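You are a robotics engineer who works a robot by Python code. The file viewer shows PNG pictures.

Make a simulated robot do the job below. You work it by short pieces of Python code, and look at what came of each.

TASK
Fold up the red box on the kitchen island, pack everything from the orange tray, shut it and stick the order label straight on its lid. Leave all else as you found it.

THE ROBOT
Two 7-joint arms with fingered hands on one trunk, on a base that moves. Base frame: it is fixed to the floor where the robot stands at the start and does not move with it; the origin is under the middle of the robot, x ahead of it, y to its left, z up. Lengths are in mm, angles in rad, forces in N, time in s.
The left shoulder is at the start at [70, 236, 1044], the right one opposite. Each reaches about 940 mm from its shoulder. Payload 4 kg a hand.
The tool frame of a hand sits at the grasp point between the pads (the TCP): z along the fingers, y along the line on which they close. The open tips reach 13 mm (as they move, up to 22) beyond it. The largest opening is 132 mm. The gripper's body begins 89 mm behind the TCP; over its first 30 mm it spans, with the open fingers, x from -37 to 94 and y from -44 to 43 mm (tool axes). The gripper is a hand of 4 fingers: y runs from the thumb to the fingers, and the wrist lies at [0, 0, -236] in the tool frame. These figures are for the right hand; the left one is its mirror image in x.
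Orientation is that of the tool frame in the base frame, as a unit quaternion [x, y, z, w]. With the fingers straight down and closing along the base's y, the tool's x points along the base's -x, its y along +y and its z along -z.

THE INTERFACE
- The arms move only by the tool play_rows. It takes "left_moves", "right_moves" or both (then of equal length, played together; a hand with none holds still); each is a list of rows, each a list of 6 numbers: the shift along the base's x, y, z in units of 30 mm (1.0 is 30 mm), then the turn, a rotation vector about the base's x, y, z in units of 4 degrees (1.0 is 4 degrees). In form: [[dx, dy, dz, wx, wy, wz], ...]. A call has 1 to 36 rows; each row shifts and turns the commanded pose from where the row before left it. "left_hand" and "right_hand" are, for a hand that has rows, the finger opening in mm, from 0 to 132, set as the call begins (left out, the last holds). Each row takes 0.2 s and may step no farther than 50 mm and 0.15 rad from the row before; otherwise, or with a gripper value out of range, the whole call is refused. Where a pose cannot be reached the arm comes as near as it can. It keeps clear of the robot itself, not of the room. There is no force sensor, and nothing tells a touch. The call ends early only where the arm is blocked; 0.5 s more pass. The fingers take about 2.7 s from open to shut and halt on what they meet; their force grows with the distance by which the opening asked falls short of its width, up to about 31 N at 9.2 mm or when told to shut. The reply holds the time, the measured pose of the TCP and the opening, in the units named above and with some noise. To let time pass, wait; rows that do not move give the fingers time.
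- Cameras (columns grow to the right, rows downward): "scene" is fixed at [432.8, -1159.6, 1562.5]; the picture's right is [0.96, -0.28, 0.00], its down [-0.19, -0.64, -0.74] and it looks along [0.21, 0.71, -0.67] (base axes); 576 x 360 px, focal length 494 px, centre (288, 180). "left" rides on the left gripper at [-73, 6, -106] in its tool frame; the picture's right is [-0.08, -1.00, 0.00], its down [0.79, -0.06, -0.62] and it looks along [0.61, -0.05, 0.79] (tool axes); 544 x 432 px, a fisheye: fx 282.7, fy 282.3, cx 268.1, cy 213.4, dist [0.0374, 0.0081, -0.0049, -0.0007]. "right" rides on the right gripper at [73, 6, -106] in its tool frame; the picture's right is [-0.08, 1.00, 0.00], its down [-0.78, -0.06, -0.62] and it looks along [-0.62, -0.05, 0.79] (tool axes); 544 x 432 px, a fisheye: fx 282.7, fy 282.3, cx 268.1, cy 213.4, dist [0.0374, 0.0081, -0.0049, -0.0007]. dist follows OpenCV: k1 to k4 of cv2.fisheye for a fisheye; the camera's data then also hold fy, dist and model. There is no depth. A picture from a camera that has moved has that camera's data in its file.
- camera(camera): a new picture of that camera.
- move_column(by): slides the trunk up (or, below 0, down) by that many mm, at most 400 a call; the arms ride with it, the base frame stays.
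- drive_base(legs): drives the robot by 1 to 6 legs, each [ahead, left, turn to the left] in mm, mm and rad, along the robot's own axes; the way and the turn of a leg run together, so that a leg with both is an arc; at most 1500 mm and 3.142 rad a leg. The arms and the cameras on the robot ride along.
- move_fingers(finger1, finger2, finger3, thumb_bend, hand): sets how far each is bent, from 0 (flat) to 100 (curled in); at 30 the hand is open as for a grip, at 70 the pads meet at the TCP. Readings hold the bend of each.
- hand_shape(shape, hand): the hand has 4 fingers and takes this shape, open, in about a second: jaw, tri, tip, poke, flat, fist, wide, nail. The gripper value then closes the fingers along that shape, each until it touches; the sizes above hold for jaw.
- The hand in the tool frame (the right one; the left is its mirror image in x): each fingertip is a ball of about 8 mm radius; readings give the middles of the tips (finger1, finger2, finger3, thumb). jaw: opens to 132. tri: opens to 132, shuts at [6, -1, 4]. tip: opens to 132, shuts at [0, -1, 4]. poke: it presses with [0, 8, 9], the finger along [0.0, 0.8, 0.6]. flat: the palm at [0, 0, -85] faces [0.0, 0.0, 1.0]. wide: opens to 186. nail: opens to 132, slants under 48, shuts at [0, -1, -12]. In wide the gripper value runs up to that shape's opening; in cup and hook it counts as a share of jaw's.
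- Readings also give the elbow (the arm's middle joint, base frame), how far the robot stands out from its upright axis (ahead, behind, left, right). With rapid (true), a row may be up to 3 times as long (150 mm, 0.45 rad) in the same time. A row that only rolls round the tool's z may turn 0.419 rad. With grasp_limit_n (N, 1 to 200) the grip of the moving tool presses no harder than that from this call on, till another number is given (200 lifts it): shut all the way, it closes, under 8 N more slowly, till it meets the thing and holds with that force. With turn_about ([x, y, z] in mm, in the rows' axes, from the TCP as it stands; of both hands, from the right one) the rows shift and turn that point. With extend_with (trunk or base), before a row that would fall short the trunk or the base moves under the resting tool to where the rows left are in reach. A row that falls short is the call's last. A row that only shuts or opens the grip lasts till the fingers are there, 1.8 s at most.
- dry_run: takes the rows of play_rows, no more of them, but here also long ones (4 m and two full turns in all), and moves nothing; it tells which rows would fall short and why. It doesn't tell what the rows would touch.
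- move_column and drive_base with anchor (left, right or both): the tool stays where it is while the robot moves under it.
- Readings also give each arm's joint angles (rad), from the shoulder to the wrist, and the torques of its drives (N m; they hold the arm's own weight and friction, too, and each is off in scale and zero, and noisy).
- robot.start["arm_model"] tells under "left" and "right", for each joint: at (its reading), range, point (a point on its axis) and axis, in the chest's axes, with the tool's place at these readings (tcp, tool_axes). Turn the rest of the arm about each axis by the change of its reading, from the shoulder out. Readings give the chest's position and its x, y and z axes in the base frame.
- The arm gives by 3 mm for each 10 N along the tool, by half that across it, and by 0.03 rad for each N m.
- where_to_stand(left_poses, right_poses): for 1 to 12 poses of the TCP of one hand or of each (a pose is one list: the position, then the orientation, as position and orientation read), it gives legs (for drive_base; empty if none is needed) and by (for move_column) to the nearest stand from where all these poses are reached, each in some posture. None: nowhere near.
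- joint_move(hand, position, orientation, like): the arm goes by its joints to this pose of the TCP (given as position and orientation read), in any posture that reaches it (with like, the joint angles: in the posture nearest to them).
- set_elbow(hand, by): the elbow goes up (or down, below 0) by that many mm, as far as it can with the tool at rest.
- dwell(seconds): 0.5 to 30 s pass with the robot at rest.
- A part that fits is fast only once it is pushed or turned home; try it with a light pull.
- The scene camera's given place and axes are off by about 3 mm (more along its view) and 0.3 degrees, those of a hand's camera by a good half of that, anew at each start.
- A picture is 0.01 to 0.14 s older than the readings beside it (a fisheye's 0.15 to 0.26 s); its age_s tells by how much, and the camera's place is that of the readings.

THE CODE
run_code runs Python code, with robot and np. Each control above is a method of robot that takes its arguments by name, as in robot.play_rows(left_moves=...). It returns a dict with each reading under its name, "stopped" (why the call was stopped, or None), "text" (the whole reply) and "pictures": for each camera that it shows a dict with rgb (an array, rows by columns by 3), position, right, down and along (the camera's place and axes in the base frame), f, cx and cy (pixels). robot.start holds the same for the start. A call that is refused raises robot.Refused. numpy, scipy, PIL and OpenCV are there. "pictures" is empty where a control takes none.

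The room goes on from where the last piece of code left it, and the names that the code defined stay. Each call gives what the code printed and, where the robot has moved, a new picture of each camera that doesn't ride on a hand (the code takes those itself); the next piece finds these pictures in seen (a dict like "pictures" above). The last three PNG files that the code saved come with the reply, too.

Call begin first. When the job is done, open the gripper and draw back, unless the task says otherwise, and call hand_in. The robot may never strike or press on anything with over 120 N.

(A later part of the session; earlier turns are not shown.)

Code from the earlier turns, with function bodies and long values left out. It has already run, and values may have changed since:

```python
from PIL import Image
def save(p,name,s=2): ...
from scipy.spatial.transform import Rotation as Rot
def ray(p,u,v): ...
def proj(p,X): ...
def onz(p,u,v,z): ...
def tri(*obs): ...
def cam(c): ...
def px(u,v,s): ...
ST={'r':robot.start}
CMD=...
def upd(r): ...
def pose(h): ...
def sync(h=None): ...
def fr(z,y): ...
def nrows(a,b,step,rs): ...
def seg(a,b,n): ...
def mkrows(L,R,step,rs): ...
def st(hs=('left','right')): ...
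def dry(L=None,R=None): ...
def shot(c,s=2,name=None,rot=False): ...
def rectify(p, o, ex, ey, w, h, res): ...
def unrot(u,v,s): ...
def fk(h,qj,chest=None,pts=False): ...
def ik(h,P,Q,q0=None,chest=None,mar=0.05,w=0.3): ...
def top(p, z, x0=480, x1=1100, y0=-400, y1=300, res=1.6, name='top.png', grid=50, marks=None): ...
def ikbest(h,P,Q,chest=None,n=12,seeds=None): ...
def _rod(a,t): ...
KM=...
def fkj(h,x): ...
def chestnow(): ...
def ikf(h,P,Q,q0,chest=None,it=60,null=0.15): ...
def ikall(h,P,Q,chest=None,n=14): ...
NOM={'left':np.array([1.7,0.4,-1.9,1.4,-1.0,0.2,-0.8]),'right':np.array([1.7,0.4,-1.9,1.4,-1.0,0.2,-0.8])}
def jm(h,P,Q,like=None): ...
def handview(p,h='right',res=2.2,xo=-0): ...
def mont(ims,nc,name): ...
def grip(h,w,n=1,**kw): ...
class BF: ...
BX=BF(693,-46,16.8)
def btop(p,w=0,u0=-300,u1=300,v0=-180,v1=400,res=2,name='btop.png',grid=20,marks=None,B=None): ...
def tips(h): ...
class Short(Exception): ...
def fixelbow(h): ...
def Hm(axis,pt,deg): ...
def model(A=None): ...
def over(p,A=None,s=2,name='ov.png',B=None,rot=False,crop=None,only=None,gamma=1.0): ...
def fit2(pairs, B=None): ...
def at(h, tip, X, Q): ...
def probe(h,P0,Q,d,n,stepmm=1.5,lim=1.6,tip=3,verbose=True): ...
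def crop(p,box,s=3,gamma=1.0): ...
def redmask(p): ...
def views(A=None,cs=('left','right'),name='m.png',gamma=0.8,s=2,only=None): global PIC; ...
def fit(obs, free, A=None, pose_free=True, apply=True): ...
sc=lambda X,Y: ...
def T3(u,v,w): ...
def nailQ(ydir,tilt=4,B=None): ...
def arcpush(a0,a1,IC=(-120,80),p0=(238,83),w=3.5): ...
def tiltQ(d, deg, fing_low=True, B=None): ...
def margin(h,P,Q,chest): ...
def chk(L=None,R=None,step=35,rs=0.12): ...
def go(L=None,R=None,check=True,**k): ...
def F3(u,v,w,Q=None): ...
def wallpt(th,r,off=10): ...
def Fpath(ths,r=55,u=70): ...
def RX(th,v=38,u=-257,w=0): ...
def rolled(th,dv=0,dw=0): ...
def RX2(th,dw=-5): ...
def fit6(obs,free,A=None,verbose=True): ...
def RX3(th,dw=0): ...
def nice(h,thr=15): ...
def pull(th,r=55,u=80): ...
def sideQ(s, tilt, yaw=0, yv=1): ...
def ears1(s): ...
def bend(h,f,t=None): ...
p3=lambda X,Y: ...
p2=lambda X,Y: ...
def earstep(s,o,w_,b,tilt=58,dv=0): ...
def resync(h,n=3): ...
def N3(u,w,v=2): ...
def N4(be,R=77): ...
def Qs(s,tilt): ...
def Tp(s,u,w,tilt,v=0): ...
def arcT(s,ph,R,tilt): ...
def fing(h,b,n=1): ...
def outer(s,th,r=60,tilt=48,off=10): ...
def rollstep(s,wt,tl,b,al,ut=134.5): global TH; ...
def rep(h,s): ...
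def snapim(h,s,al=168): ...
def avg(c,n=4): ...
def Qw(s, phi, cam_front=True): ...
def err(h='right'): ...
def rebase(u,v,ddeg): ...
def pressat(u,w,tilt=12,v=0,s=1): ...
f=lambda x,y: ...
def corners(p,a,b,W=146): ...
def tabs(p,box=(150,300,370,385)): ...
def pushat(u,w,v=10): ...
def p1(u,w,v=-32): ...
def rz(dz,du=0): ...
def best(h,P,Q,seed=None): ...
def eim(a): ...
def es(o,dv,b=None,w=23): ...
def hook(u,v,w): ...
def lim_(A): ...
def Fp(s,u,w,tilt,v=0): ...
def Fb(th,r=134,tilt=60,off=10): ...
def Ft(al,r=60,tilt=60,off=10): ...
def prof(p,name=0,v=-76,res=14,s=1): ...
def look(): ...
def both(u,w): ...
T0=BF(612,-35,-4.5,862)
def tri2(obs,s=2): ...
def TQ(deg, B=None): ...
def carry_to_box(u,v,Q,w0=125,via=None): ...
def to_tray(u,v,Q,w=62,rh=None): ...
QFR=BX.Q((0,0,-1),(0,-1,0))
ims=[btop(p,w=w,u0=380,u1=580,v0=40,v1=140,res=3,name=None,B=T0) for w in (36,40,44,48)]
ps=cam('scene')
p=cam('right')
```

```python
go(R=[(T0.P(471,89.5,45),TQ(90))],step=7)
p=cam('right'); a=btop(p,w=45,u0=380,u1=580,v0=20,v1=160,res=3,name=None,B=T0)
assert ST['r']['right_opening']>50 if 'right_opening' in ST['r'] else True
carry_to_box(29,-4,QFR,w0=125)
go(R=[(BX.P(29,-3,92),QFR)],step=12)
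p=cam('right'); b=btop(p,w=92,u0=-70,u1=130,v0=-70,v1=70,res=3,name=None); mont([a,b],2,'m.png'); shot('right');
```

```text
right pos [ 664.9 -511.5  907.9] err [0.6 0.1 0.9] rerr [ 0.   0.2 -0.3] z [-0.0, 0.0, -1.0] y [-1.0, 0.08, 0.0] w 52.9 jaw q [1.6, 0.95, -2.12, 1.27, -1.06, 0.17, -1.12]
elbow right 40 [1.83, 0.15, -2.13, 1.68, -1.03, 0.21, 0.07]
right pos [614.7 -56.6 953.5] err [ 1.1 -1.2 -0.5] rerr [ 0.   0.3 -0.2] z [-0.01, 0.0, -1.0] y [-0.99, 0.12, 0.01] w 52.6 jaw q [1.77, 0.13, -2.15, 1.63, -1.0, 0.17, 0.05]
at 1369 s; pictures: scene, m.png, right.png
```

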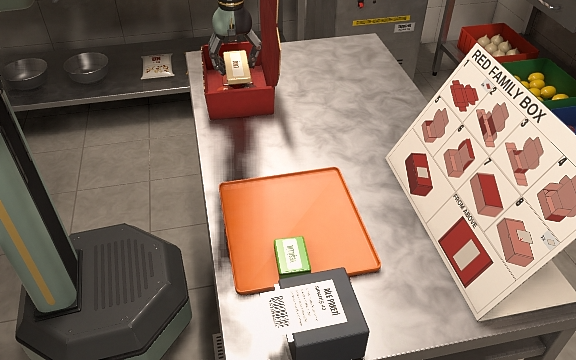

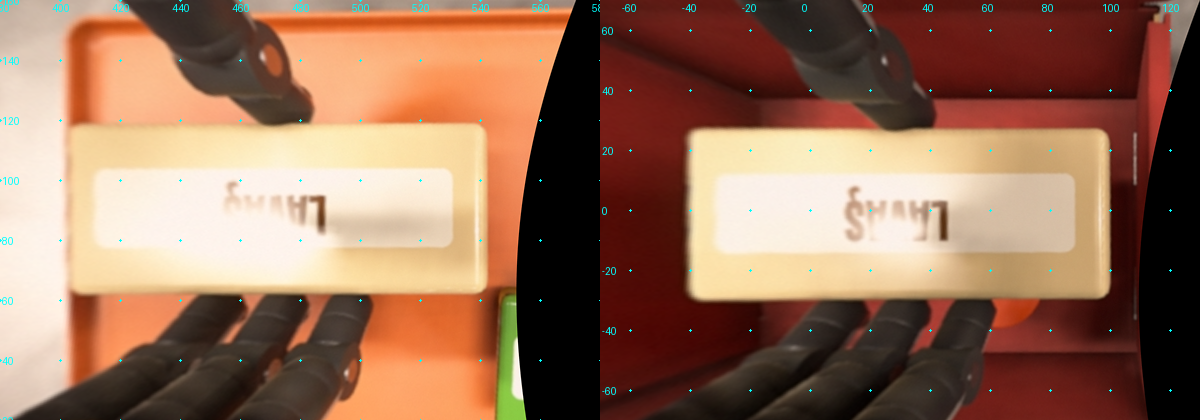

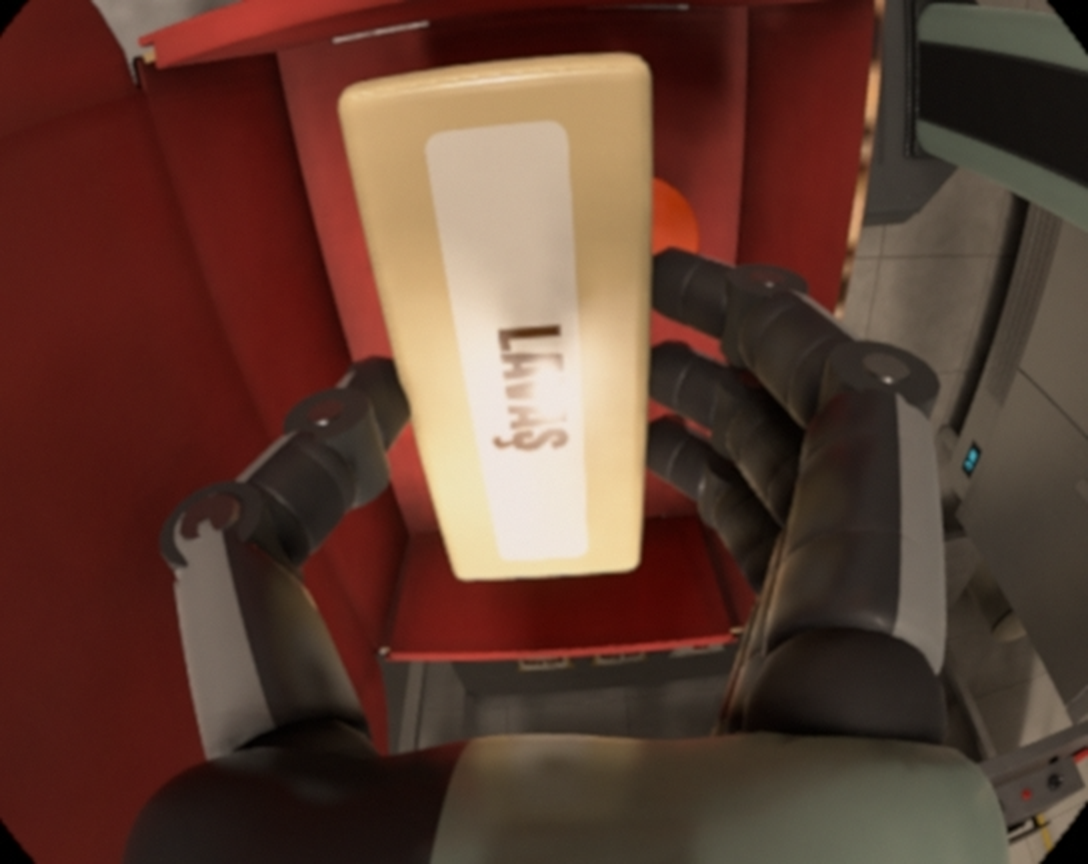

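```python
go(R=[(BX.P(30,-3,55),QFR)],step=10,quiet=True); go(R=[(BX.P(30,-3,40.5),QFR)],step=5)
grip('right',68,4); st(['right'])
p=cam('right'); a=btop(p,w=40,u0=-130,u1=130,v0=-90,v1=90,res=2.5,name=None)
go(R=[(BX.P(30,-3,70),QFR)],step=8,quiet=True); go(R=[(BX.P(30,-3,125),QFR)],step=15)
p=shot('right'); b=btop(p,w=40,u0=-130,u1=130,v0=-90,v1=90,res=2.5,name=None); mont([a,b],2,'m.png')
```

```text
right pos [614.7 -57.5 903.3] err [ 1.2 -1.1  0.8] rerr [ 0.   0.3 -0.2] z [-0.01, 0.0, -1.0] y [-0.99, 0.12, 0.01] w 52.6 jaw q [1.67, 0.1, -2.2, 1.55, -0.95, 0.11, 0.01]
right pos [614.1 -56.8 903.2] err [ 0.6 -0.4  0.7] rerr [ 0.   0.3 -0.2] z [-0.01, 0.0, -1.0] y [-0.99, 0.12, 0.01] w 68.3 jaw q [1.67, 0.1, -2.2, 1.56, -0.95, 0.11, 0.01]
right pos [614.2 -57.3 987.4] err [ 0.7 -0.9  0.4] rerr [ 0.1  0.2 -0.3] z [-0.0, 0.0, -1.0] y [-0.99, 0.12, 0.0] w 68.3 jaw q [1.82, 0.15, -2.11, 1.67, -1.04, 0.2, 0.06]
at 1375 s; pictures: scene, right.png, m.png
```

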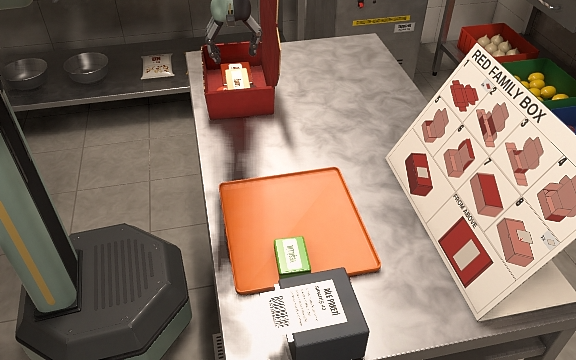

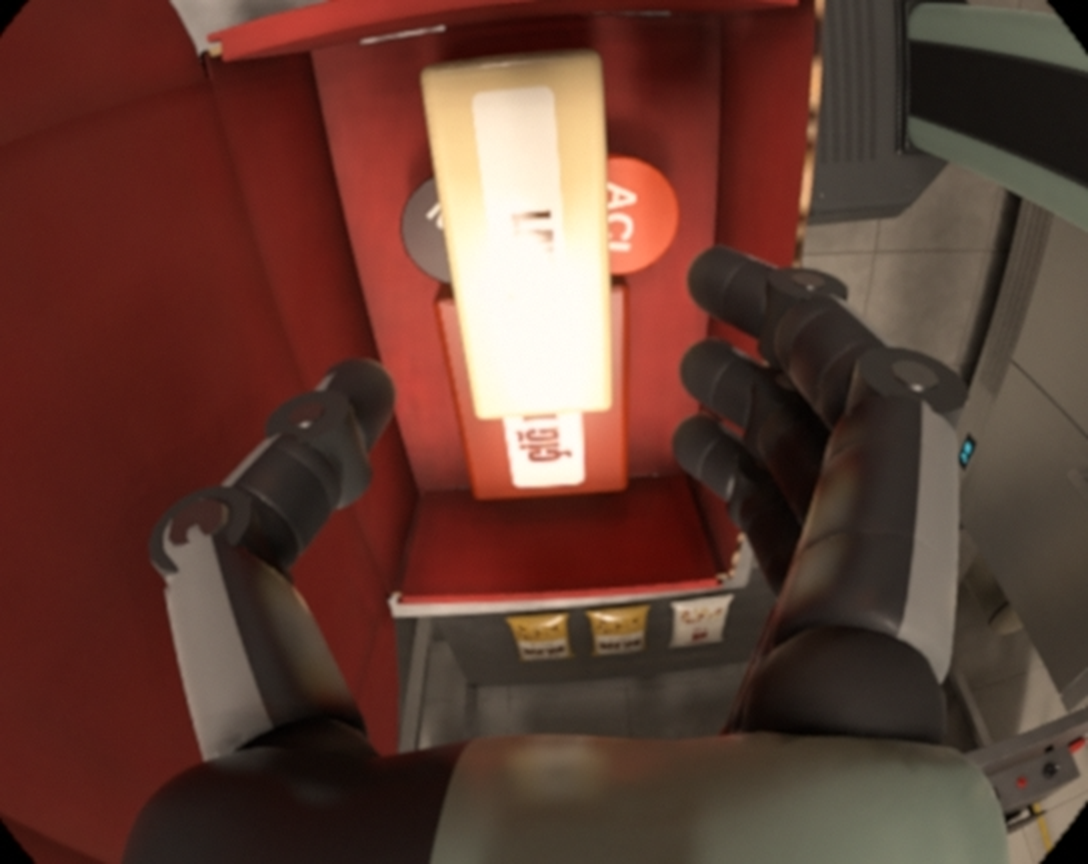

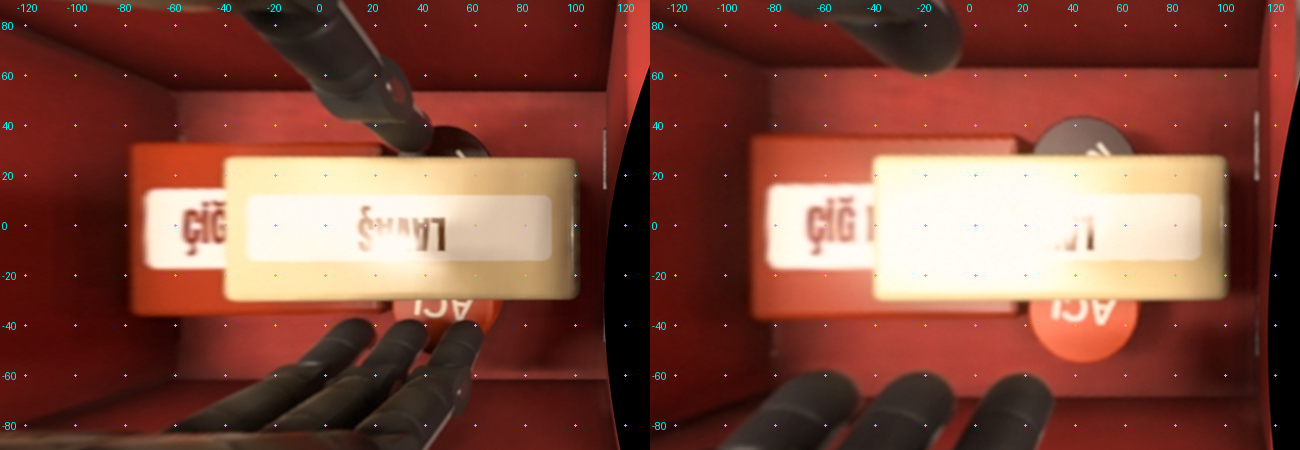

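```python
QG=TQ(87.5)
to_tray(570,28,QG,w=90,rh=82)
p=shot('right'); btop(p,w=27,u0=480,u1=700,v0=-60,v1=120,res=3,name='m.png',B=T0)
```

```text
elbow right -17 [1.85, 0.64, -2.16, 2.0, -1.1, 0.04, -0.14]
elbow right -17 [1.74, 1.24, -2.1, 1.36, -1.23, 0.13, -1.31]
right pos [ 596.  -605.7  952.6] err [ 0.8 -0.3  0.6] rerr [0.2 0.3 0.2] z [-0.01, 0.0, -1.0] y [-0.99, 0.12, 0.01] w 80.4 jaw q [1.72, 1.23, -2.1, 1.36, -1.2, 0.13, -1.31]
at 1384 s; pictures: scene, right.png, m.png
```

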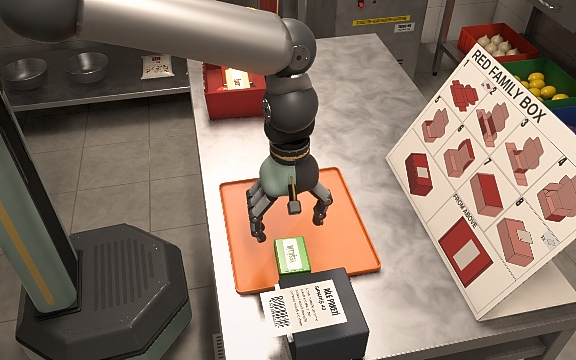

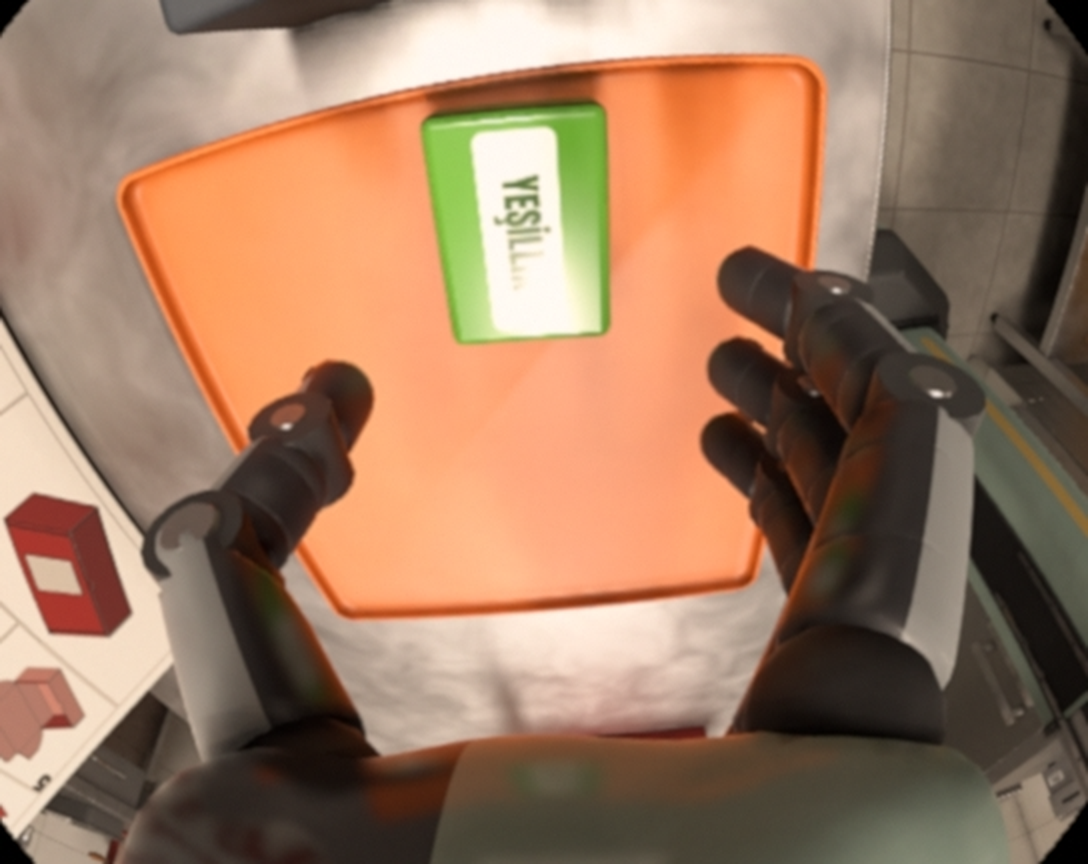

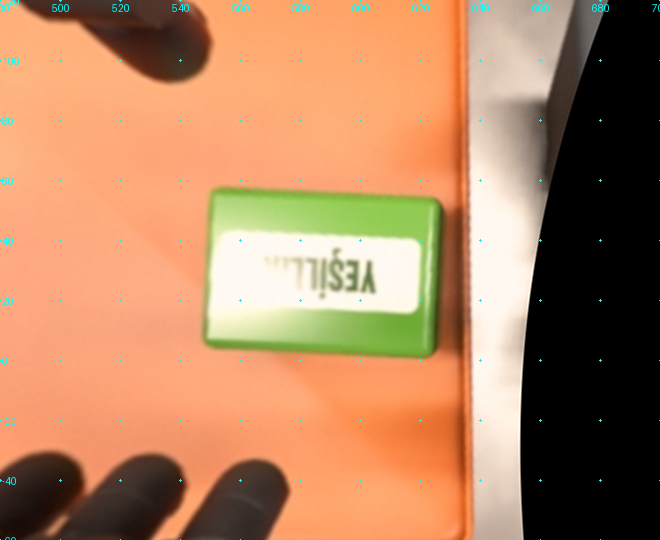

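```python
go(R=[(T0.P(582,28,50),QG),(T0.P(582,28,22),QG)],step=10)
grip('right',0,8,grasp_limit_n=10); st(['right']); print(np.round([T0.inv(t) for t in tips('right')],1))
assert 48<pose('right')[2]<58 if len(pose('right'))>2 else True
go(R=[(T0.P(580,28,38),QG)],step=6)
p=shot('right')
```

```text
right pos [ 593.7 -619.5  884.3] err [-0.6 -2.1  0.3] rerr [0.2 0.3 0.2] z [-0.01, 0.0, -1.0] y [-0.99, 0.12, 0.01] w 80.4 jaw q [1.54, 1.16, -2.11, 1.23, -1.03, 0.18, -1.33]
right pos [ 593.4 -619.3  884.6] err [-0.9 -1.9  0.6] rerr [0.2 0.3 0.2] z [-0.01, 0.0, -1.0] y [-0.99, 0.12, 0.01] w 51.8 jaw q [1.54, 1.16, -2.11, 1.23, -1.03, 0.18, -1.33]
[[605.8  -5.8  17.6]
 [582.6  -4.5  17.2]
 [560.5  -4.3  18.2]
 [584.9  63.9  18.2]]
right pos [ 594.4 -615.8  900.1] err [-0.  -0.4  0.1] rerr [0.3 0.2 0.2] z [-0.0, 0.0, -1.0] y [-0.99, 0.12, 0.0] w 51.8 jaw q [1.58, 1.18, -2.1, 1.26, -1.07, 0.16, -1.33]
at 1389 s; pictures: scene, right.png
```

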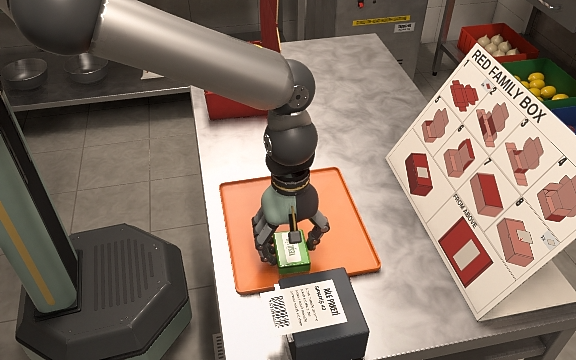

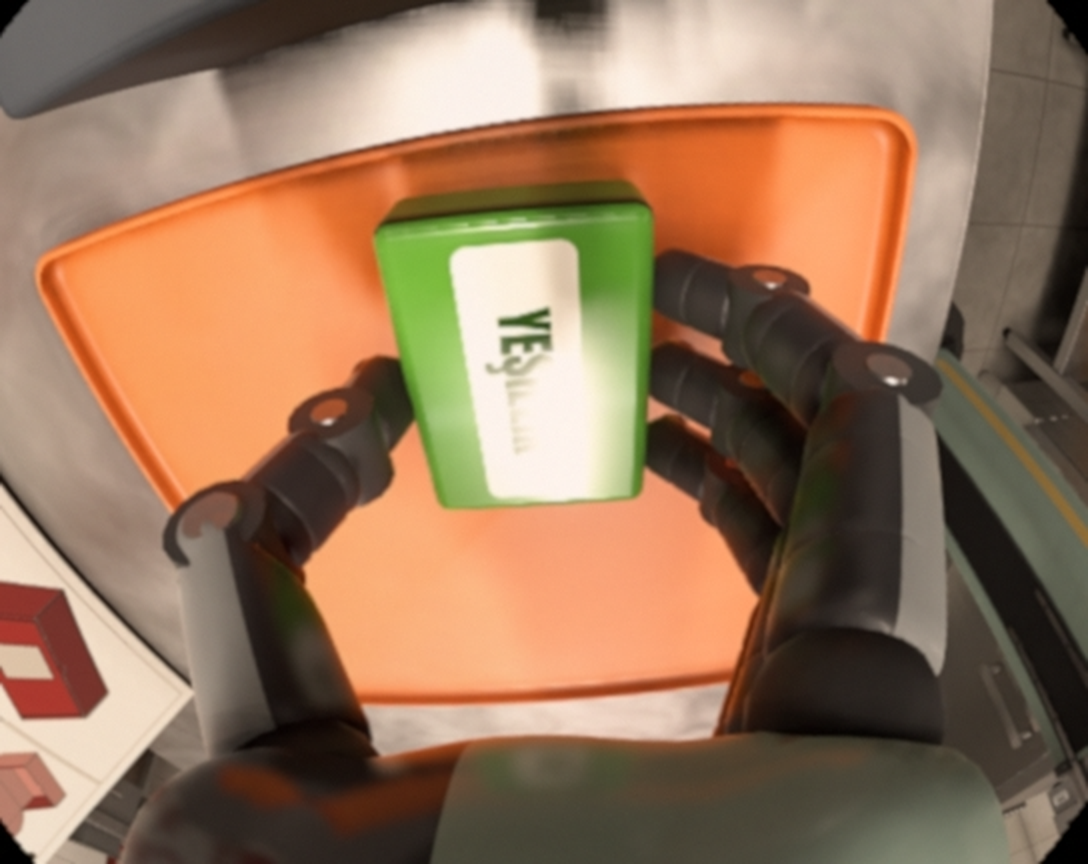

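```python
go(R=[(T0.P(480,60,38),QG)],step=15,quiet=True)
go(R=[(T0.P(480,60,38),TQ(0))],rs=0.1,quiet=True)
go(R=[(T0.P(480,60,22),TQ(0))],step=5)
grip('right',75,4)
go(R=[(T0.P(480,60,62),TQ(0))],step=10,quiet=True)
go(R=[(T0.P(480,56,62),TQ(90))],rh=100); nice('right')
p=cam('right'); btop(p,w=27,u0=380,u1=580,v0=-30,v1=140,res=3,name='m.png',B=T0)
```

```text
right pos [ 634.8 -518.8  885.5] err [ 0.6 -0.6  1.5] rerr [ 0.3 -0.2  0. ] z [0.0, 0.01, -1.0] y [0.08, 1.0, 0.01] w 51.8 jaw q [1.42, 1.07, -1.85, 1.35, -1.14, 0.02, 0.38]
right pos [ 630.6 -518.9  924.6] err [ 0.4 -1.   0.6] rerr [-0.1  0.1  0.3] z [-0.0, -0.0, -1.0] y [-1.0, 0.07, 0.0] w 99.2 jaw q [1.56, 1.09, -1.99, 1.42, -1.15, 0.06, -1.15]
at 1403 s; pictures: scene, m.png
```

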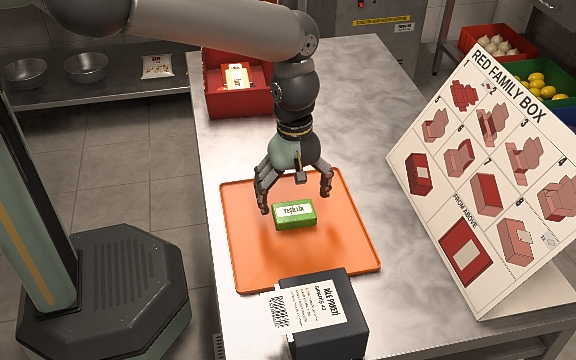

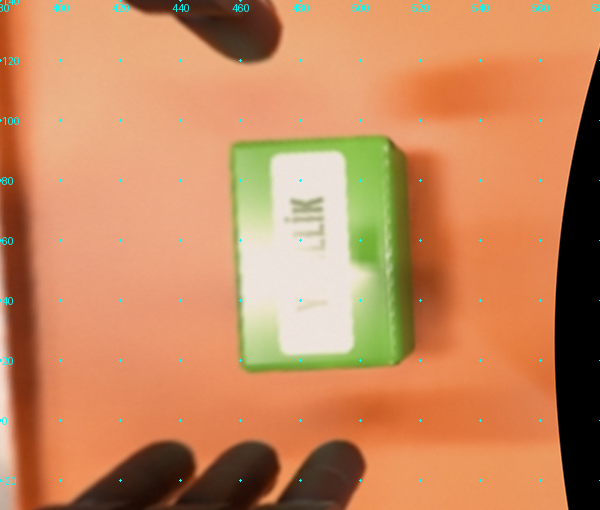

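```python
Q2=TQ(92)
go(R=[(T0.P(484.5,54,45),Q2),(T0.P(484.5,54,21),Q2)],step=8)
grip('right',0,8,grasp_limit_n=10); st(['right']); print(np.round([T0.inv(t) for t in tips('right')],1))
go(R=[(T0.P(484.5,54,45),Q2)],step=7)
p=cam('right'); a=btop(p,w=51,u0=420,u1=560,v0=-20,v1=130,res=3,name=None,B=T0)
carry_to_box(-71,-4,QFR,w0=125)
go(R=[(BX.P(-71,-2,100),QFR)],step=10)
p=cam('right'); b=btop(p,w=106,u0=-130,u1=10,v0=-75,v1=75,res=3,name=None);c=btop(p,w=40,u0=-130,u1=10,v0=-75,v1=75,res=3,name=None); mont([a,b,c],3,'m.png')
```

```text
right pos [ 630.3 -523.7  883.6] err [ 2.5 -1.5  0.6] rerr [ 0.   0.2 -0.1] z [-0.0, 0.0, -1.0] y [-1.0, 0.05, 0.0] w 99.2 jaw q [1.48, 1.05, -2.0, 1.34, -1.06, 0.06, -1.2]
right pos [ 630.  -524.2  883.5] err [ 2.2 -2.   0.5] rerr [-0.1  0.2 -0.2] z [-0.0, -0.0, -1.0] y [-1.0, 0.05, 0.0] w 73.9 jaw q [1.47, 1.05, -2.0, 1.34, -1.06, 0.06, -1.2]
[[511.6  13.2  15.9]
 [488.   13.3  16.4]
 [464.6  12.6  16.5]
 [484.3 104.2  17.8]]
right pos [ 626.7 -523.4  907.3] err [-1.1 -1.2  0.3] rerr [ 0.   0.2 -0.2] z [-0.0, 0.0, -1.0] y [-1.0, 0.05, 0.0] w 73.9 jaw q [1.52, 1.08, -1.98, 1.39, -1.12, 0.06, -1.19]
elbow right 18 [1.78, 1.16, -2.05, 1.85, -1.27, 0.0, -0.84]
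elbow right 22 [1.74, -0.11, -2.04, 1.36, -1.13, 0.26, 0.04]
right pos [627.9  41.6 961.4] err [ 1.8 -2.2 -0.6] rerr [ 0.2  0.3 -0.2] z [-0.01, 0.0, -1.0] y [-0.99, 0.12, 0.01] w 73.5 jaw q [1.69, -0.12, -2.06, 1.32, -1.1, 0.24, 0.02]
at 1420 s; pictures: scene, m.png
```

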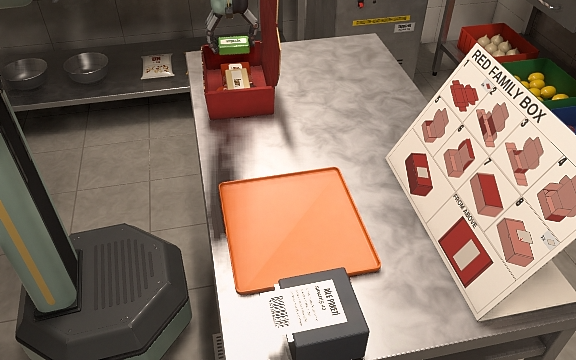

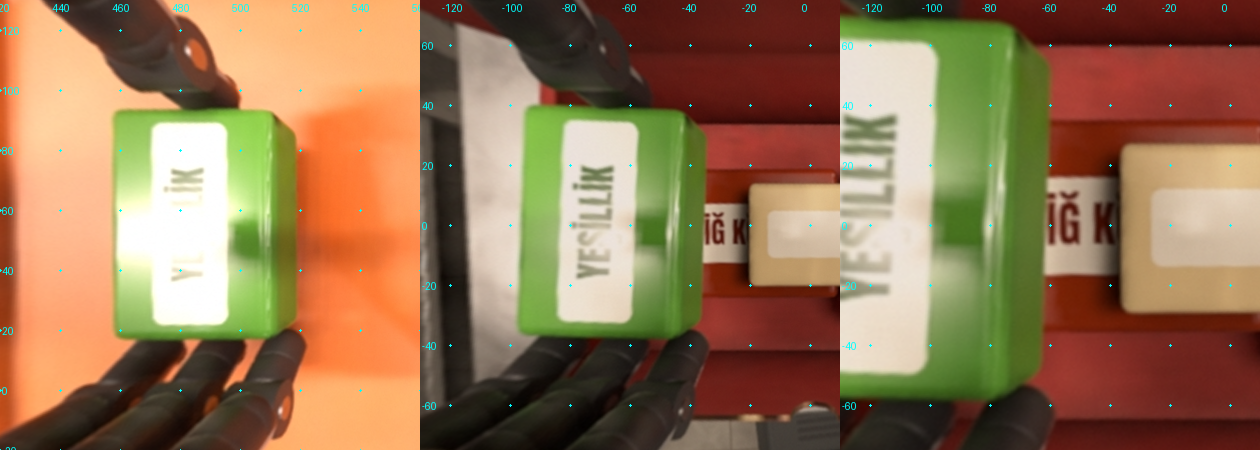

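```python
Q3=TQ(92,BX)
go(R=[(BX.P(-72.5,-2,65),Q3)],step=10,quiet=True); go(R=[(BX.P(-72.5,-2,46.5),Q3)],step=5)
grip('right',87,4); st(['right'])
p=cam('right'); a=btop(p,w=53,u0=-130,u1=30,v0=-90,v1=90,res=3,name=None)
go(R=[(BX.P(-72.5,-2,80),Q3)],step=8,quiet=True); go(R=[(BX.P(-72.5,-3,130),Q3)],step=15,quiet=True)
go(R=[(BX.P(20,-10,190),QFR)],step=20,rh=60)
p=shot('right'); b=btop(p,w=53,u0=-130,u1=30,v0=-90,v1=90,res=3,name=None); mont([a,b],2,'m.png')
```

```text
right pos [626.9  43.3 909.1] err [ 0.6 -2.   0.6] rerr [-0.1  0.2  0.1] z [-0.0, -0.0, -1.0] y [-1.0, 0.08, 0.0] w 73.5 jaw q [1.59, -0.16, -2.13, 1.23, -1.04, 0.2, -0.04]
right pos [626.   44.6 909.4] err [-0.3 -0.7  0.9] rerr [0.  0.2 0.1] z [-0.0, 0.0, -1.0] y [-1.0, 0.08, 0.0] w 85.9 jaw q [1.59, -0.16, -2.13, 1.24, -1.04, 0.2, -0.04]
right pos [ 609.9  -46.6 1052.3] err [ 2.2 -0.9  0.3] rerr [ 0.3  0.4 -0. ] z [-0.01, 0.0, -1.0] y [-0.99, 0.12, 0.01] w 58.4 jaw q [1.88, 0.18, -1.97, 1.71, -1.19, 0.26, 0.06]
at 1428 s; pictures: scene, right.png, m.png
```

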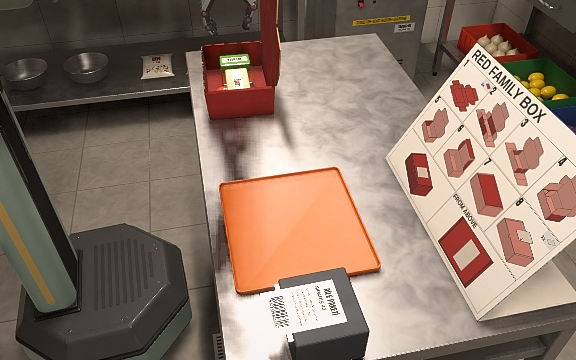

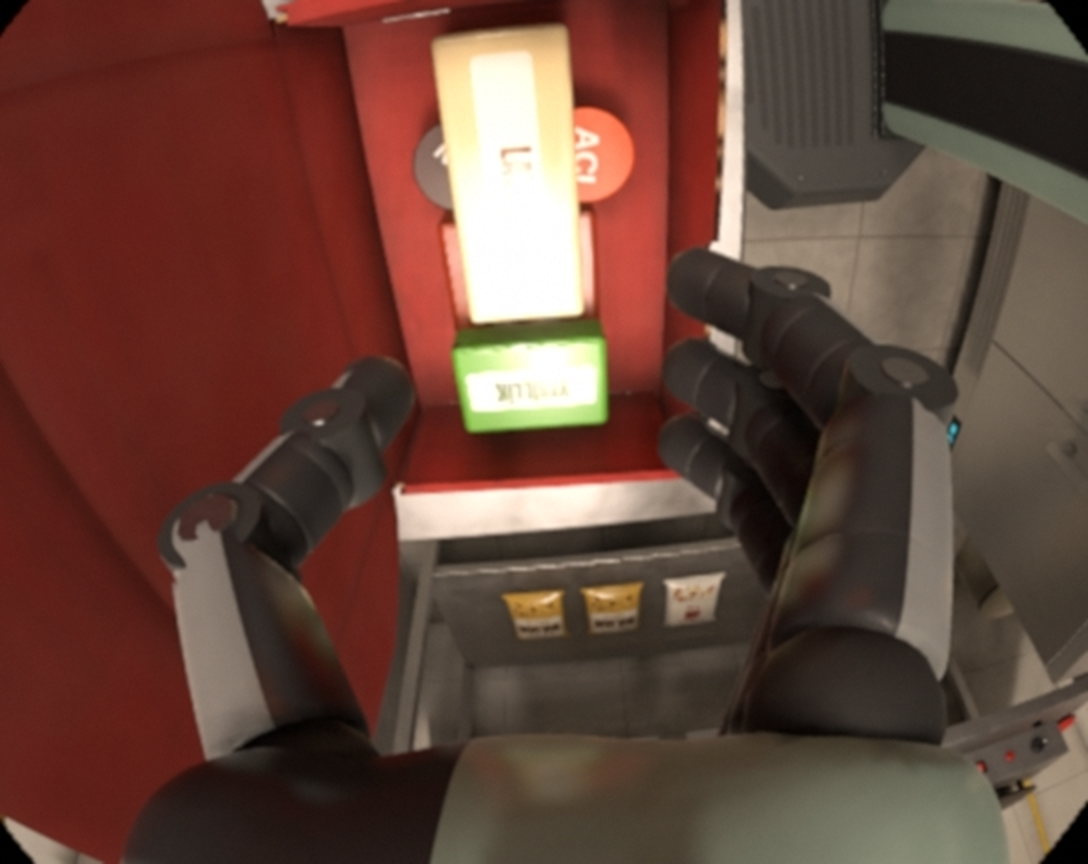

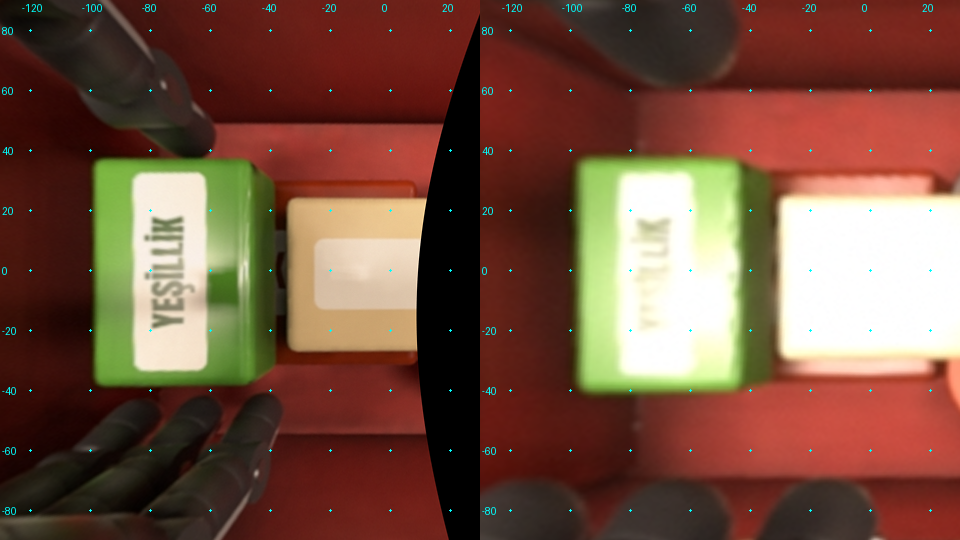

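```python
def RB(axis,deg): # rotation about a box axis
    return Rot.from_rotvec(BX.D(*axis)*np.radians(deg))
def lidF(phi,hv=83.5,hw=72):
    # lid frame in box coords: hinge, d (along lid), n (outer normal); phi=0 shut, 90 upright
    a=np.radians(phi); return np.array([0,hv,hw]),np.array([0,-np.cos(a),np.sin(a)]),np.array([0,np.sin(a),np.cos(a)])
U=np.array([1.,0,0])
def tuckpose(th,phi=93.5,tilt=40,fing_out=True,u=85,r=33,s=1):
    H,d,n=lidF(phi);C=H+156*d;a=np.radians(th);t=d*np.cos(a)-n*np.sin(a);m=d*np.sin(a)+n*np.cos(a)
    b=np.radians(tilt);z=-s*U*np.cos(b)-t*np.sin(b)
    X=C+t*r+s*U*u-4.5*z
    return BX.P(*X),BX.Q(z,m if fing_out else -m)
def flappose(al,s,phi=93.5,tilt=0,fing_out=True,dd=98,f=36):
    H,d,n=lidF(phi);a=np.radians(al);t=s*U*np.cos(a)-n*np.sin(a);m=s*U*np.sin(a)+n*np.cos(a)
    b=np.radians(tilt);z=-t*np.cos(b)-d*np.sin(b)
    X=H+d*dd+s*112*U+t*f-4.5*z
    return BX.P(*X),BX.Q(z,m if fing_out else -m)
def pathm(h,path,chest):
    out=None
    for j7 in(-2,0,2):
        x=NOM[h].copy();x[6]=j7;ms=[];xs=[]
        for i,(P,Q) in enumerate(path):
            x,e,m,el=ikf(h,P,Q,x,chest=chest,it=60 if i==0 else 20);ms.append(m if e<3 else -e/100);xs.append(x)
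        if out is None or min(ms)>min(out[0]):out=(ms,xs)
    return out
def CH(bx,by,z): return (np.array([bx+6,by,z],float),np.eye(3))
for ch in [(108,-34,1360),(20,30,1360),(20,30,1220),(20,0,1280),(-40,0,1220)]:
    print(ch)
    for tilt in (20,45):
      for fo in (True,False):
        ms,xs=pathm('right',[tuckpose(t,tilt=tilt,fing_out=fo) for t in range(0,101,25)],CH(*ch));print('  tuck',tilt,fo,np.round(ms,2),np.round(xs[0],1),np.round(xs[-1],1))
    for tilt in (0,30):
      for h,s in(('right',1),('left',-1)):
        for fo in (True,False):
          ms,xs=pathm(h,[flappose(t,s,tilt=tilt,fing_out=fo) for t in range(0,101,25)],CH(*ch));print('  flap',h,tilt,fo,np.round(ms,2))
```

```text
(108, -34, 1360)
  tuck 20 True [0.5 0.7 0.6 0.6 0.7] [ 1.   0.9 -1.1  1.6 -0.8  0.6  2.5] [ 0.6  1.  -1.2  1.8  0.1  0.5  0.9]
  tuck 20 False [0.9 0.7 0.6 0.6 0.7] [ 1.4  1.  -1.6  1.6 -0.4  0.7 -0.4] [ 0.9  1.1 -1.6  1.8  0.4  0.4 -2.2]
  tuck 45 True [0.4 0.5 0.3 0.3 0.5] [ 1.5  0.8 -1.5  1.6 -1.   0.5  2.6] [ 0.6  1.  -1.5  2.   0.7 -0.   0.7]
  tuck 45 False [0.7 0.5 0.3 0.3 0.5] [ 1.7  0.8 -1.8  1.6 -0.8  0.5 -0.4] [ 0.7  1.  -1.6  2.   0.7 -0.  -2.4]
  flap right 0 True [0.8 0.7 0.5 0.4 0.3]
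  flap right 0 False [0.9 0.8 0.5 0.4 0.4]
  flap left 0 True [0.5 0.7 0.7 0.5 0.6]
  flap left 0 False [0.5 1.1 0.7 0.5 0.5]
  flap right 30 True [0.7 0.3 0.2 0.2 0.1]
  flap right 30 False [0.9 0.6 0.3 0.2 0.2]
  flap left 30 True [0.7 0.5 0.2 0.3 0.4]
  flap left 30 False [0.7 0.9 0.5 0.3 0.3]
(20, 30, 1360)
  tuck 20 True [0.7 0.9 1.  0.9 1. ] [ 1.3  0.7 -1.5  1.  -0.8  1.   2.3] [ 0.8  1.  -1.3  1.5  0.2  0.7  1. ]
  tuck 20 False [0.9 1.  1.  0.9 1. ] [ 1.4  0.8 -1.6  1.1 -0.6  1.  -0.6] [ 0.9  1.  -1.5  1.5  0.3  0.7 -2. ]
  tuck 45 True [0.5 0.7 0.6 0.6 0.8] [ 1.7  0.6 -1.8  1.1 -0.9  0.8  2.4] [ 0.8  1.  -1.5  1.8  0.6  0.1  1. ]
  tuck 45 False [0.6 0.8 0.6 0.6 0.8] [ 1.7  0.6 -1.9  1.1 -0.8  0.9 -0.6] [ 0.8  1.  -1.6  1.8  0.6  0.1 -2.1]
  flap right 0 True [0.5 0.6 0.7 0.6 0.5]
  flap right 0 False [0.5 1.1 0.8 0.6 0.5]
  flap left 0 True [-1.2  0.6  0.7  0.7  0.5]
  flap left 0 False [-1.2  1.1  0.9  0.8  0.4]
  flap right 30 True [0.7 0.5 0.3 0.5 0.5]
  flap right 30 False [0.7 1.  0.6 0.5 0.5]
  flap left 30 True [0.4 0.5 0.3 0.6 0.6]
  flap left 30 False [0.5 0.8 0.8 0.6 0.6]
(20, 30, 1220)
  tuck 20 True [0.5 0.7 0.9 0.8 0.8] [ 1.6  0.8 -1.4  1.1 -0.9  1.   2.5] [ 1.   1.1 -1.3  1.7  0.1  0.6  1.2]
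  tuck 20 False [0.8 1.  0.8 0.8 0.8] [ 1.7  0.8 -1.6  1.2 -0.6  1.  -0.4] [ 1.2  1.1 -1.5  1.7  0.2  0.5 -1.9]
  tuck 45 True [0.5 0.6 0.6 0.4 0.5] [ 2.   0.6 -1.9  1.1 -1.   1.   2.5] [ 1.1  1.2 -1.5  2.   0.4 -0.1  1.1]
  tuck 45 False [0.5 0.7 0.6 0.4 0.5] [ 2.   0.6 -2.   1.1 -0.9  1.  -0.5] [ 1.2  1.2 -1.6  2.   0.5 -0.1 -2. ]
  flap right 0 True [0.7 0.6 0.5 0.3 0.4]
  flap right 0 False [0.7 0.9 0.5 0.3 0.4]
  flap left 0 True [0.5 0.6 0.5 0.5 0.4]
  flap left 0 False [0.5 1.1 0.7 0.5 0.4]
  flap right 30 True [-0.1 -0.2  0.1  0.3  0.2]
  flap right 30 False [0.7 0.8 0.5 0.3 0.2]
  flap left 30 True [0.6 0.4 0.1 0.1 0.4]
  flap left 30 False [0.5 0.9 0.7 0.5 0.3]
(20, 0, 1280)
  tuck 20 True [0.5 0.8 0.9 0.8 0.8] [ 1.4  0.8 -1.4  1.2 -0.9  0.9  2.5] [ 0.9  1.  -1.3  1.7  0.1  0.5  1.1]
  tuck 20 False [0.8 0.9 0.9 0.8 0.8] [ 1.6  0.8 -1.7  1.2 -0.4  1.  -0.4] [ 1.1  1.  -1.6  1.7  0.3  0.5 -2. ]
  tuck 45 True [0.5 0.6 0.6 0.5 0.6] [ 1.8  0.6 -1.8  1.1 -1.   0.8  2.5] [ 0.9  1.  -1.5  1.9  0.5 -0.1  1. ]
  tuck 45 False [0.6 0.8 0.6 0.5 0.6] [ 1.9  0.6 -2.   1.2 -0.8  0.9 -0.5] [ 1.   1.  -1.6  1.9  0.5 -0.1 -2.1]
  flap right 0 True [0.7 0.6 0.6 0.4 0.4]
  flap right 0 False [0.7 0.9 0.6 0.4 0.4]
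  flap left 0 True [-0.   0.4  0.5  0.6  0.5]
  flap left 0 False [-0.   1.1  0.8  0.6  0.4]
  flap right 30 True [0.6 0.3 0.1 0.4 0.3]
  flap right 30 False [0.8 0.8 0.5 0.4 0.3]
  flap left 30 True [0.5 0.4 0.2 0.4 0.5]
  flap left 30 False [0.5 0.9 0.7 0.5 0.5]
(-40, 0, 1220)
  tuck 20 True [0.5 0.7 1.  1.  1. ] [ 1.7  0.5 -1.6  0.7 -0.8  1.2  2.5] [ 1.1  0.9 -1.3  1.5  0.   0.6  1.2]
  tuck 20 False [0.8 0.9 0.9 1.  1. ] [ 1.7  0.6 -1.8  0.9 -0.5  1.2 -0.4] [ 1.3  0.9 -1.6  1.5  0.2  0.6 -1.8]
  tuck 45 True [0.4 0.6 0.8 0.6 0.7] [ 1.9  0.3 -2.2  0.6 -0.9  1.3  2.6] [ 1.1  1.  -1.5  1.8  0.4 -0.1  1.2]
  tuck 45 False [0.4 0.7 0.8 0.6 0.7] [ 1.9  0.3 -2.2  0.7 -0.6  1.3 -0.4] [ 1.2  1.  -1.6  1.8  0.4 -0.1 -1.9]
  flap right 0 True [0.5 0.6 0.6 0.5 0.4]
  flap right 0 False [0.6 1.1 0.7 0.5 0.3]
  flap left 0 True [-1.2  0.5  0.5  0.6  0.5]
  flap left 0 False [-0.5  1.1  0.9  0.7  0.3]
  flap right 30 True [0.6 0.3 0.1 0.3 0.3]
  flap right 30 False [0.6 0.9 0.7 0.6 0.2]
  flap left 30 True [-0.4  0.4  0.2  0.3  0.5]
  flap left 30 False [-0.4  0.6  0.9  0.7  0.3]
at 1428 s; pictures: none, as the robot has not moved
```

```python
go(R=[(BX.P(60,-40,200),QFR),(BX.P(300,-30,220),QFR)],step=25); nice('right')
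upd(robot.drive_base(legs=[[-80,45,0]])); sync()
upd(robot.move_column(by=-20)); sync(); st()
print(ST['r']['robot x, y, heading'],ST['r']['chest position'])
views(cs=('left','right'))
```

```text
right pos [ 557.1 -323.4 1082.2] err [ 1.5 -1.9  0.2] rerr [0.3 0.4 0.1] z [-0.01, 0.0, -1.0] y [-0.99, 0.11, 0.01] w 59.8 jaw q [2.1, 0.96, -2.14, 2.13, -1.31, 0.19, -0.34]
left pos [ 501.1  368.2 1062.1] err [0. 0. 0.] rerr [0. 0. 0.] z [0.0, 0.01, -1.0] y [0.0, -1.0, -0.01] w 58.6 jaw q [2.15, 1.04, -2.24, 1.97, -1.32, 0.19, 0.85]
right pos [ 476.8 -278.  1063.8] err [0. 0. 0.] rerr [0. 0. 0.] z [-0.0, 0.0, -1.0] y [-0.99, 0.11, 0.0] w 59.8 jaw q [2.1, 0.96, -2.15, 2.14, -1.3, 0.18, -0.34]
[30.7, 5.2, 0.01] [34.1, 6.7, 1348.3]
at 1435 s; pictures: scene, ov_left.png, ov_right.png
```

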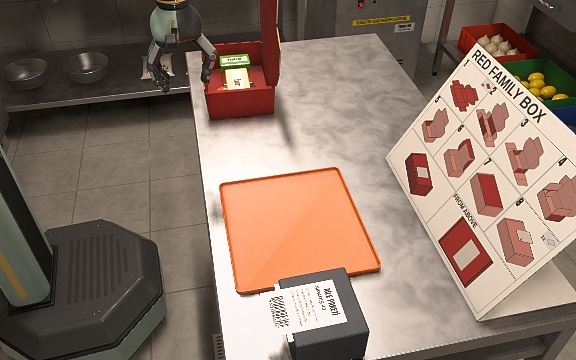

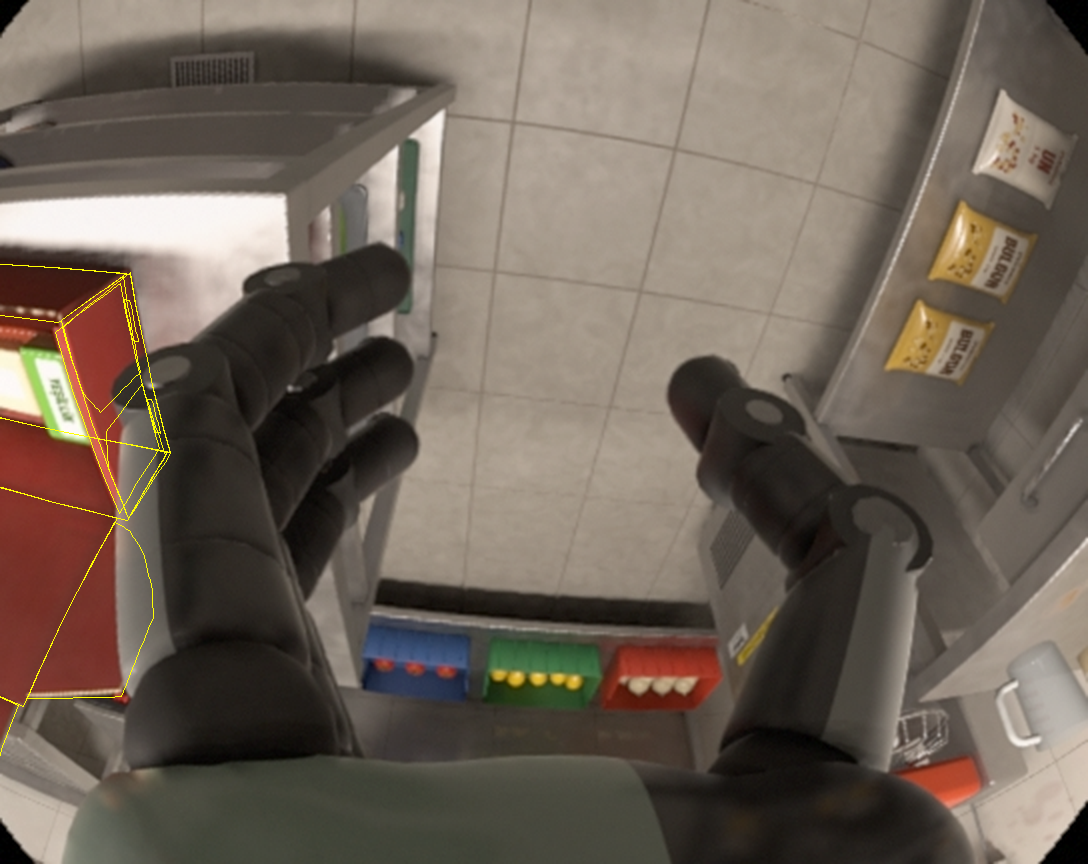

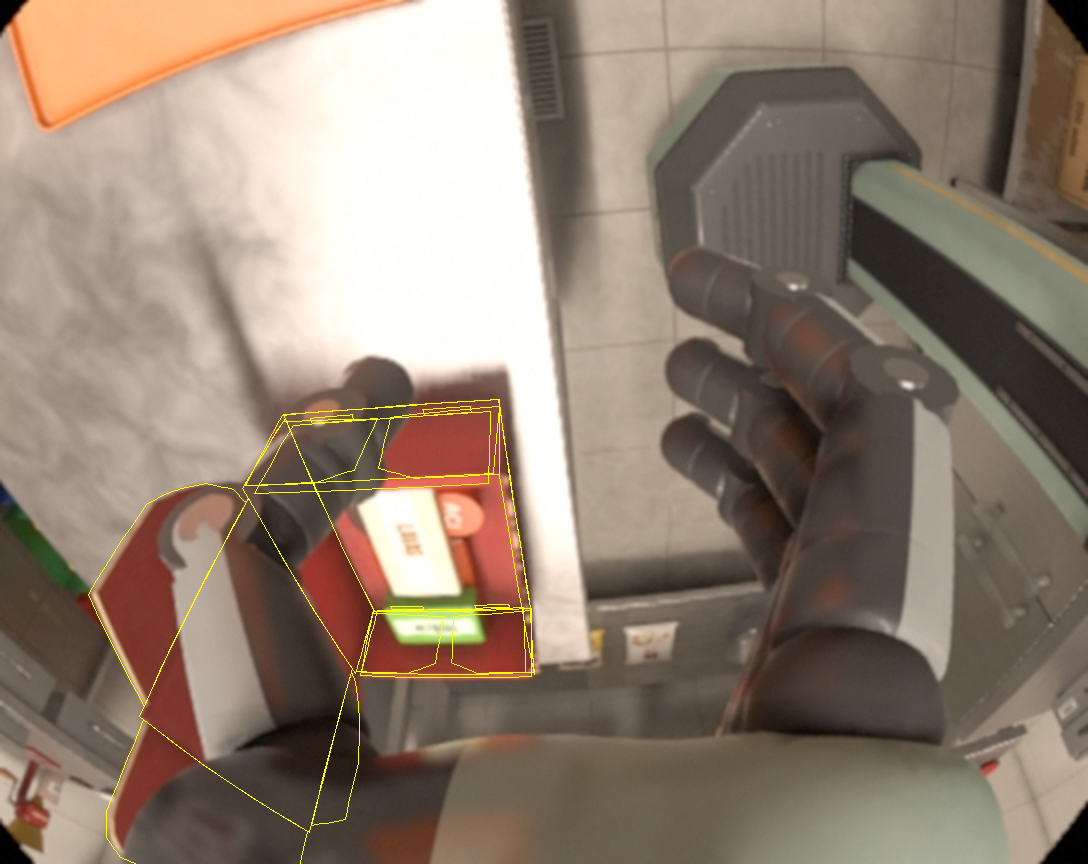

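```python
P0,Q0=tuckpose(0,tilt=20); zax=Q0.apply([0,0,1])
Pp=P0-zax*130
print(BX.inv(Pp))
QLv=BX.Q((1,0,-0.1),(0,1,0)); print('left cam dir',QLv.apply([-1,0,0]))
PLv=BX.P(-270,50,260)
for h,P,Q in(('right',Pp,Q0),('left',PLv,QLv)):
    b=best(h,P,Q);print(h,b[0],np.round(b[1],2),ST['r'][h+'_joint angles'])
print(chk(R=[(BX.P(330,-40,300),None),(BX.P(330,-40,300),BX.Q((0,0,-1),(1,0,0))),(BX.P(300,40,310),BX.Q((-0.3,0,-1),(0,1,0))),(Pp,Q0)]))
print(chk(L=[(BX.P(-380,-40,260),None),(PLv,QLv)]))
```

```text
[211.4  97.8 306.6]
left cam dir [-0.  -0.1  1. ]
right 0.6648431531835053 [ 1.6  0.9 -1.7  1.  -0.8  1.2  2.3] [2.101, 0.963, -2.15, 2.136, -1.3, 0.18, -0.339]
left 0.2728615389080189 [ 1.4  0.6 -1.8  0.5 -0.3  1.7  2.5] [2.147, 1.044, -2.239, 1.969, -1.319, 0.188, 0.846]
DRY: ['right hand would fall short: row 23, 24, 25, 26, 27, 28 (row 23: joint 3, 7 at its end (1 is at the shoulder); short by 7.0 mm and 0.14 rad; another posture of the arm reaches the last pose; with extend_with the robot looks for a place from which the rows are in reach)']
False
DRY: ['left hand would fall short: row 9, 10, 11, 12, 13, 14, 15, 16, 17, 18, 19, 20, 21 (row 9: joint 3, 5 at its end (1 is at the shoulder); short by 6.0 mm and 0.087 rad; another posture of the arm reaches the last pose; with extend_with the robot looks for a place from which the rows are in reach)']
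False
at 1435 s; pictures: scene
```

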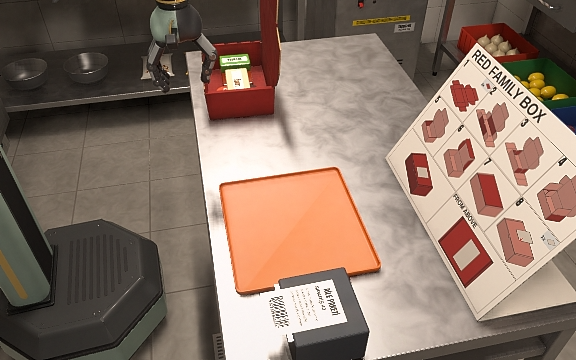

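```python
def rollto(h,Q,P=None):
    # roll about the tool's z to Q, in the direction that keeps joint 7 in range
    Qc=CMD[h][1]; rv=(Qc.inv()*Q).as_rotvec(); a=rv[2]; j7=ST['r'][h+'_joint angles'][6]
    c=[a+k*2*np.pi for k in(-1,0,1)]; sg=1 if h=='right' else SGL
    c=[x for x in c if abs(j7+sg*x)<2.95]; a=min(c,key=abs)
    n=int(abs(a)//1.2)+1
    way=[(None,Qc*Rot.from_rotvec([0,0,a*i/n])) for i in range(1,n)]+[(P,Q)]
    go(**{h[0].upper():way},rs=0.14)
print(KM['left'].keys()); SGL=1 if robot.start['arm_model']['left']['axis'][6][2]*robot.start['arm_model']['left']['tool_axes'][2][2]>0 else -1; print(SGL, robot.start['arm_model']['right']['axis'][6], robot.start['arm_model']['left']['axis'][6])
go(R=[(BX.P(330,10,260),BX.Q((-0.4,0,-1),(0,-1,0)))]); nice('right')
go(R=[(BX.P(330,60,320),BX.Q(BX.M.T@zax,(0,-1,0)))]); nice('right')
rollto('right',Q0); nice('right')
go(L=[(BX.P(-370,-60,250),BX.Q((0.5,0.4,-1),(1,0,0)))]); nice('left')
```

```text
dict_keys(['ax', 'pt', 'at', 'tcp', 'T', 'rg'])
-1 [0.0044, -0.0022, -1.0] [-0.0046, 0.0023, 1.0]
right pos [ 591.  -358.3 1121. ] err [-0.9 -2.4 -1. ] rerr [ 0.3 -0.4 -0.3] z [0.05, 0.37, -0.93] y [-0.99, 0.12, -0.01] w 59.9 jaw q [2.09, 1.06, -2.12, 1.53, -1.25, 0.57, -0.94]
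right pos [ 641.5 -362.9 1181. ] err [-0.1 -1.2 -1. ] rerr [0.1 0.3 0. ] z [0.09, 0.94, -0.34] y [-1.0, 0.1, 0.01] w 59.9 jaw q [1.77, 1.01, -2.05, 0.96, -0.93, 1.47, -1.1]
right pos [ 640.2 -362.6 1179.7] err [-1.4 -0.9 -2.3] rerr [0.1 0.2 0.1] z [0.08, 0.94, -0.34] y [0.99, -0.11, -0.07] w 59.9 jaw q [1.76, 0.92, -2.09, 0.82, -1.2, 1.56, 1.81]
left pos [ 603.   348.6 1112.4] err [0.1 1.1 0.4] rerr [ 0.1  0.2 -0.3] z [0.28, -0.46, -0.84] y [-0.26, -0.88, 0.39] w 59.3 jaw q [2.05, 1.24, -2.07, 1.75, -0.97, 0.4, 0.41]
elbow left -17 [1.95, 1.25, -1.93, 1.75, -1.03, 0.38, 0.39]
at 1446 s; pictures: scene
```

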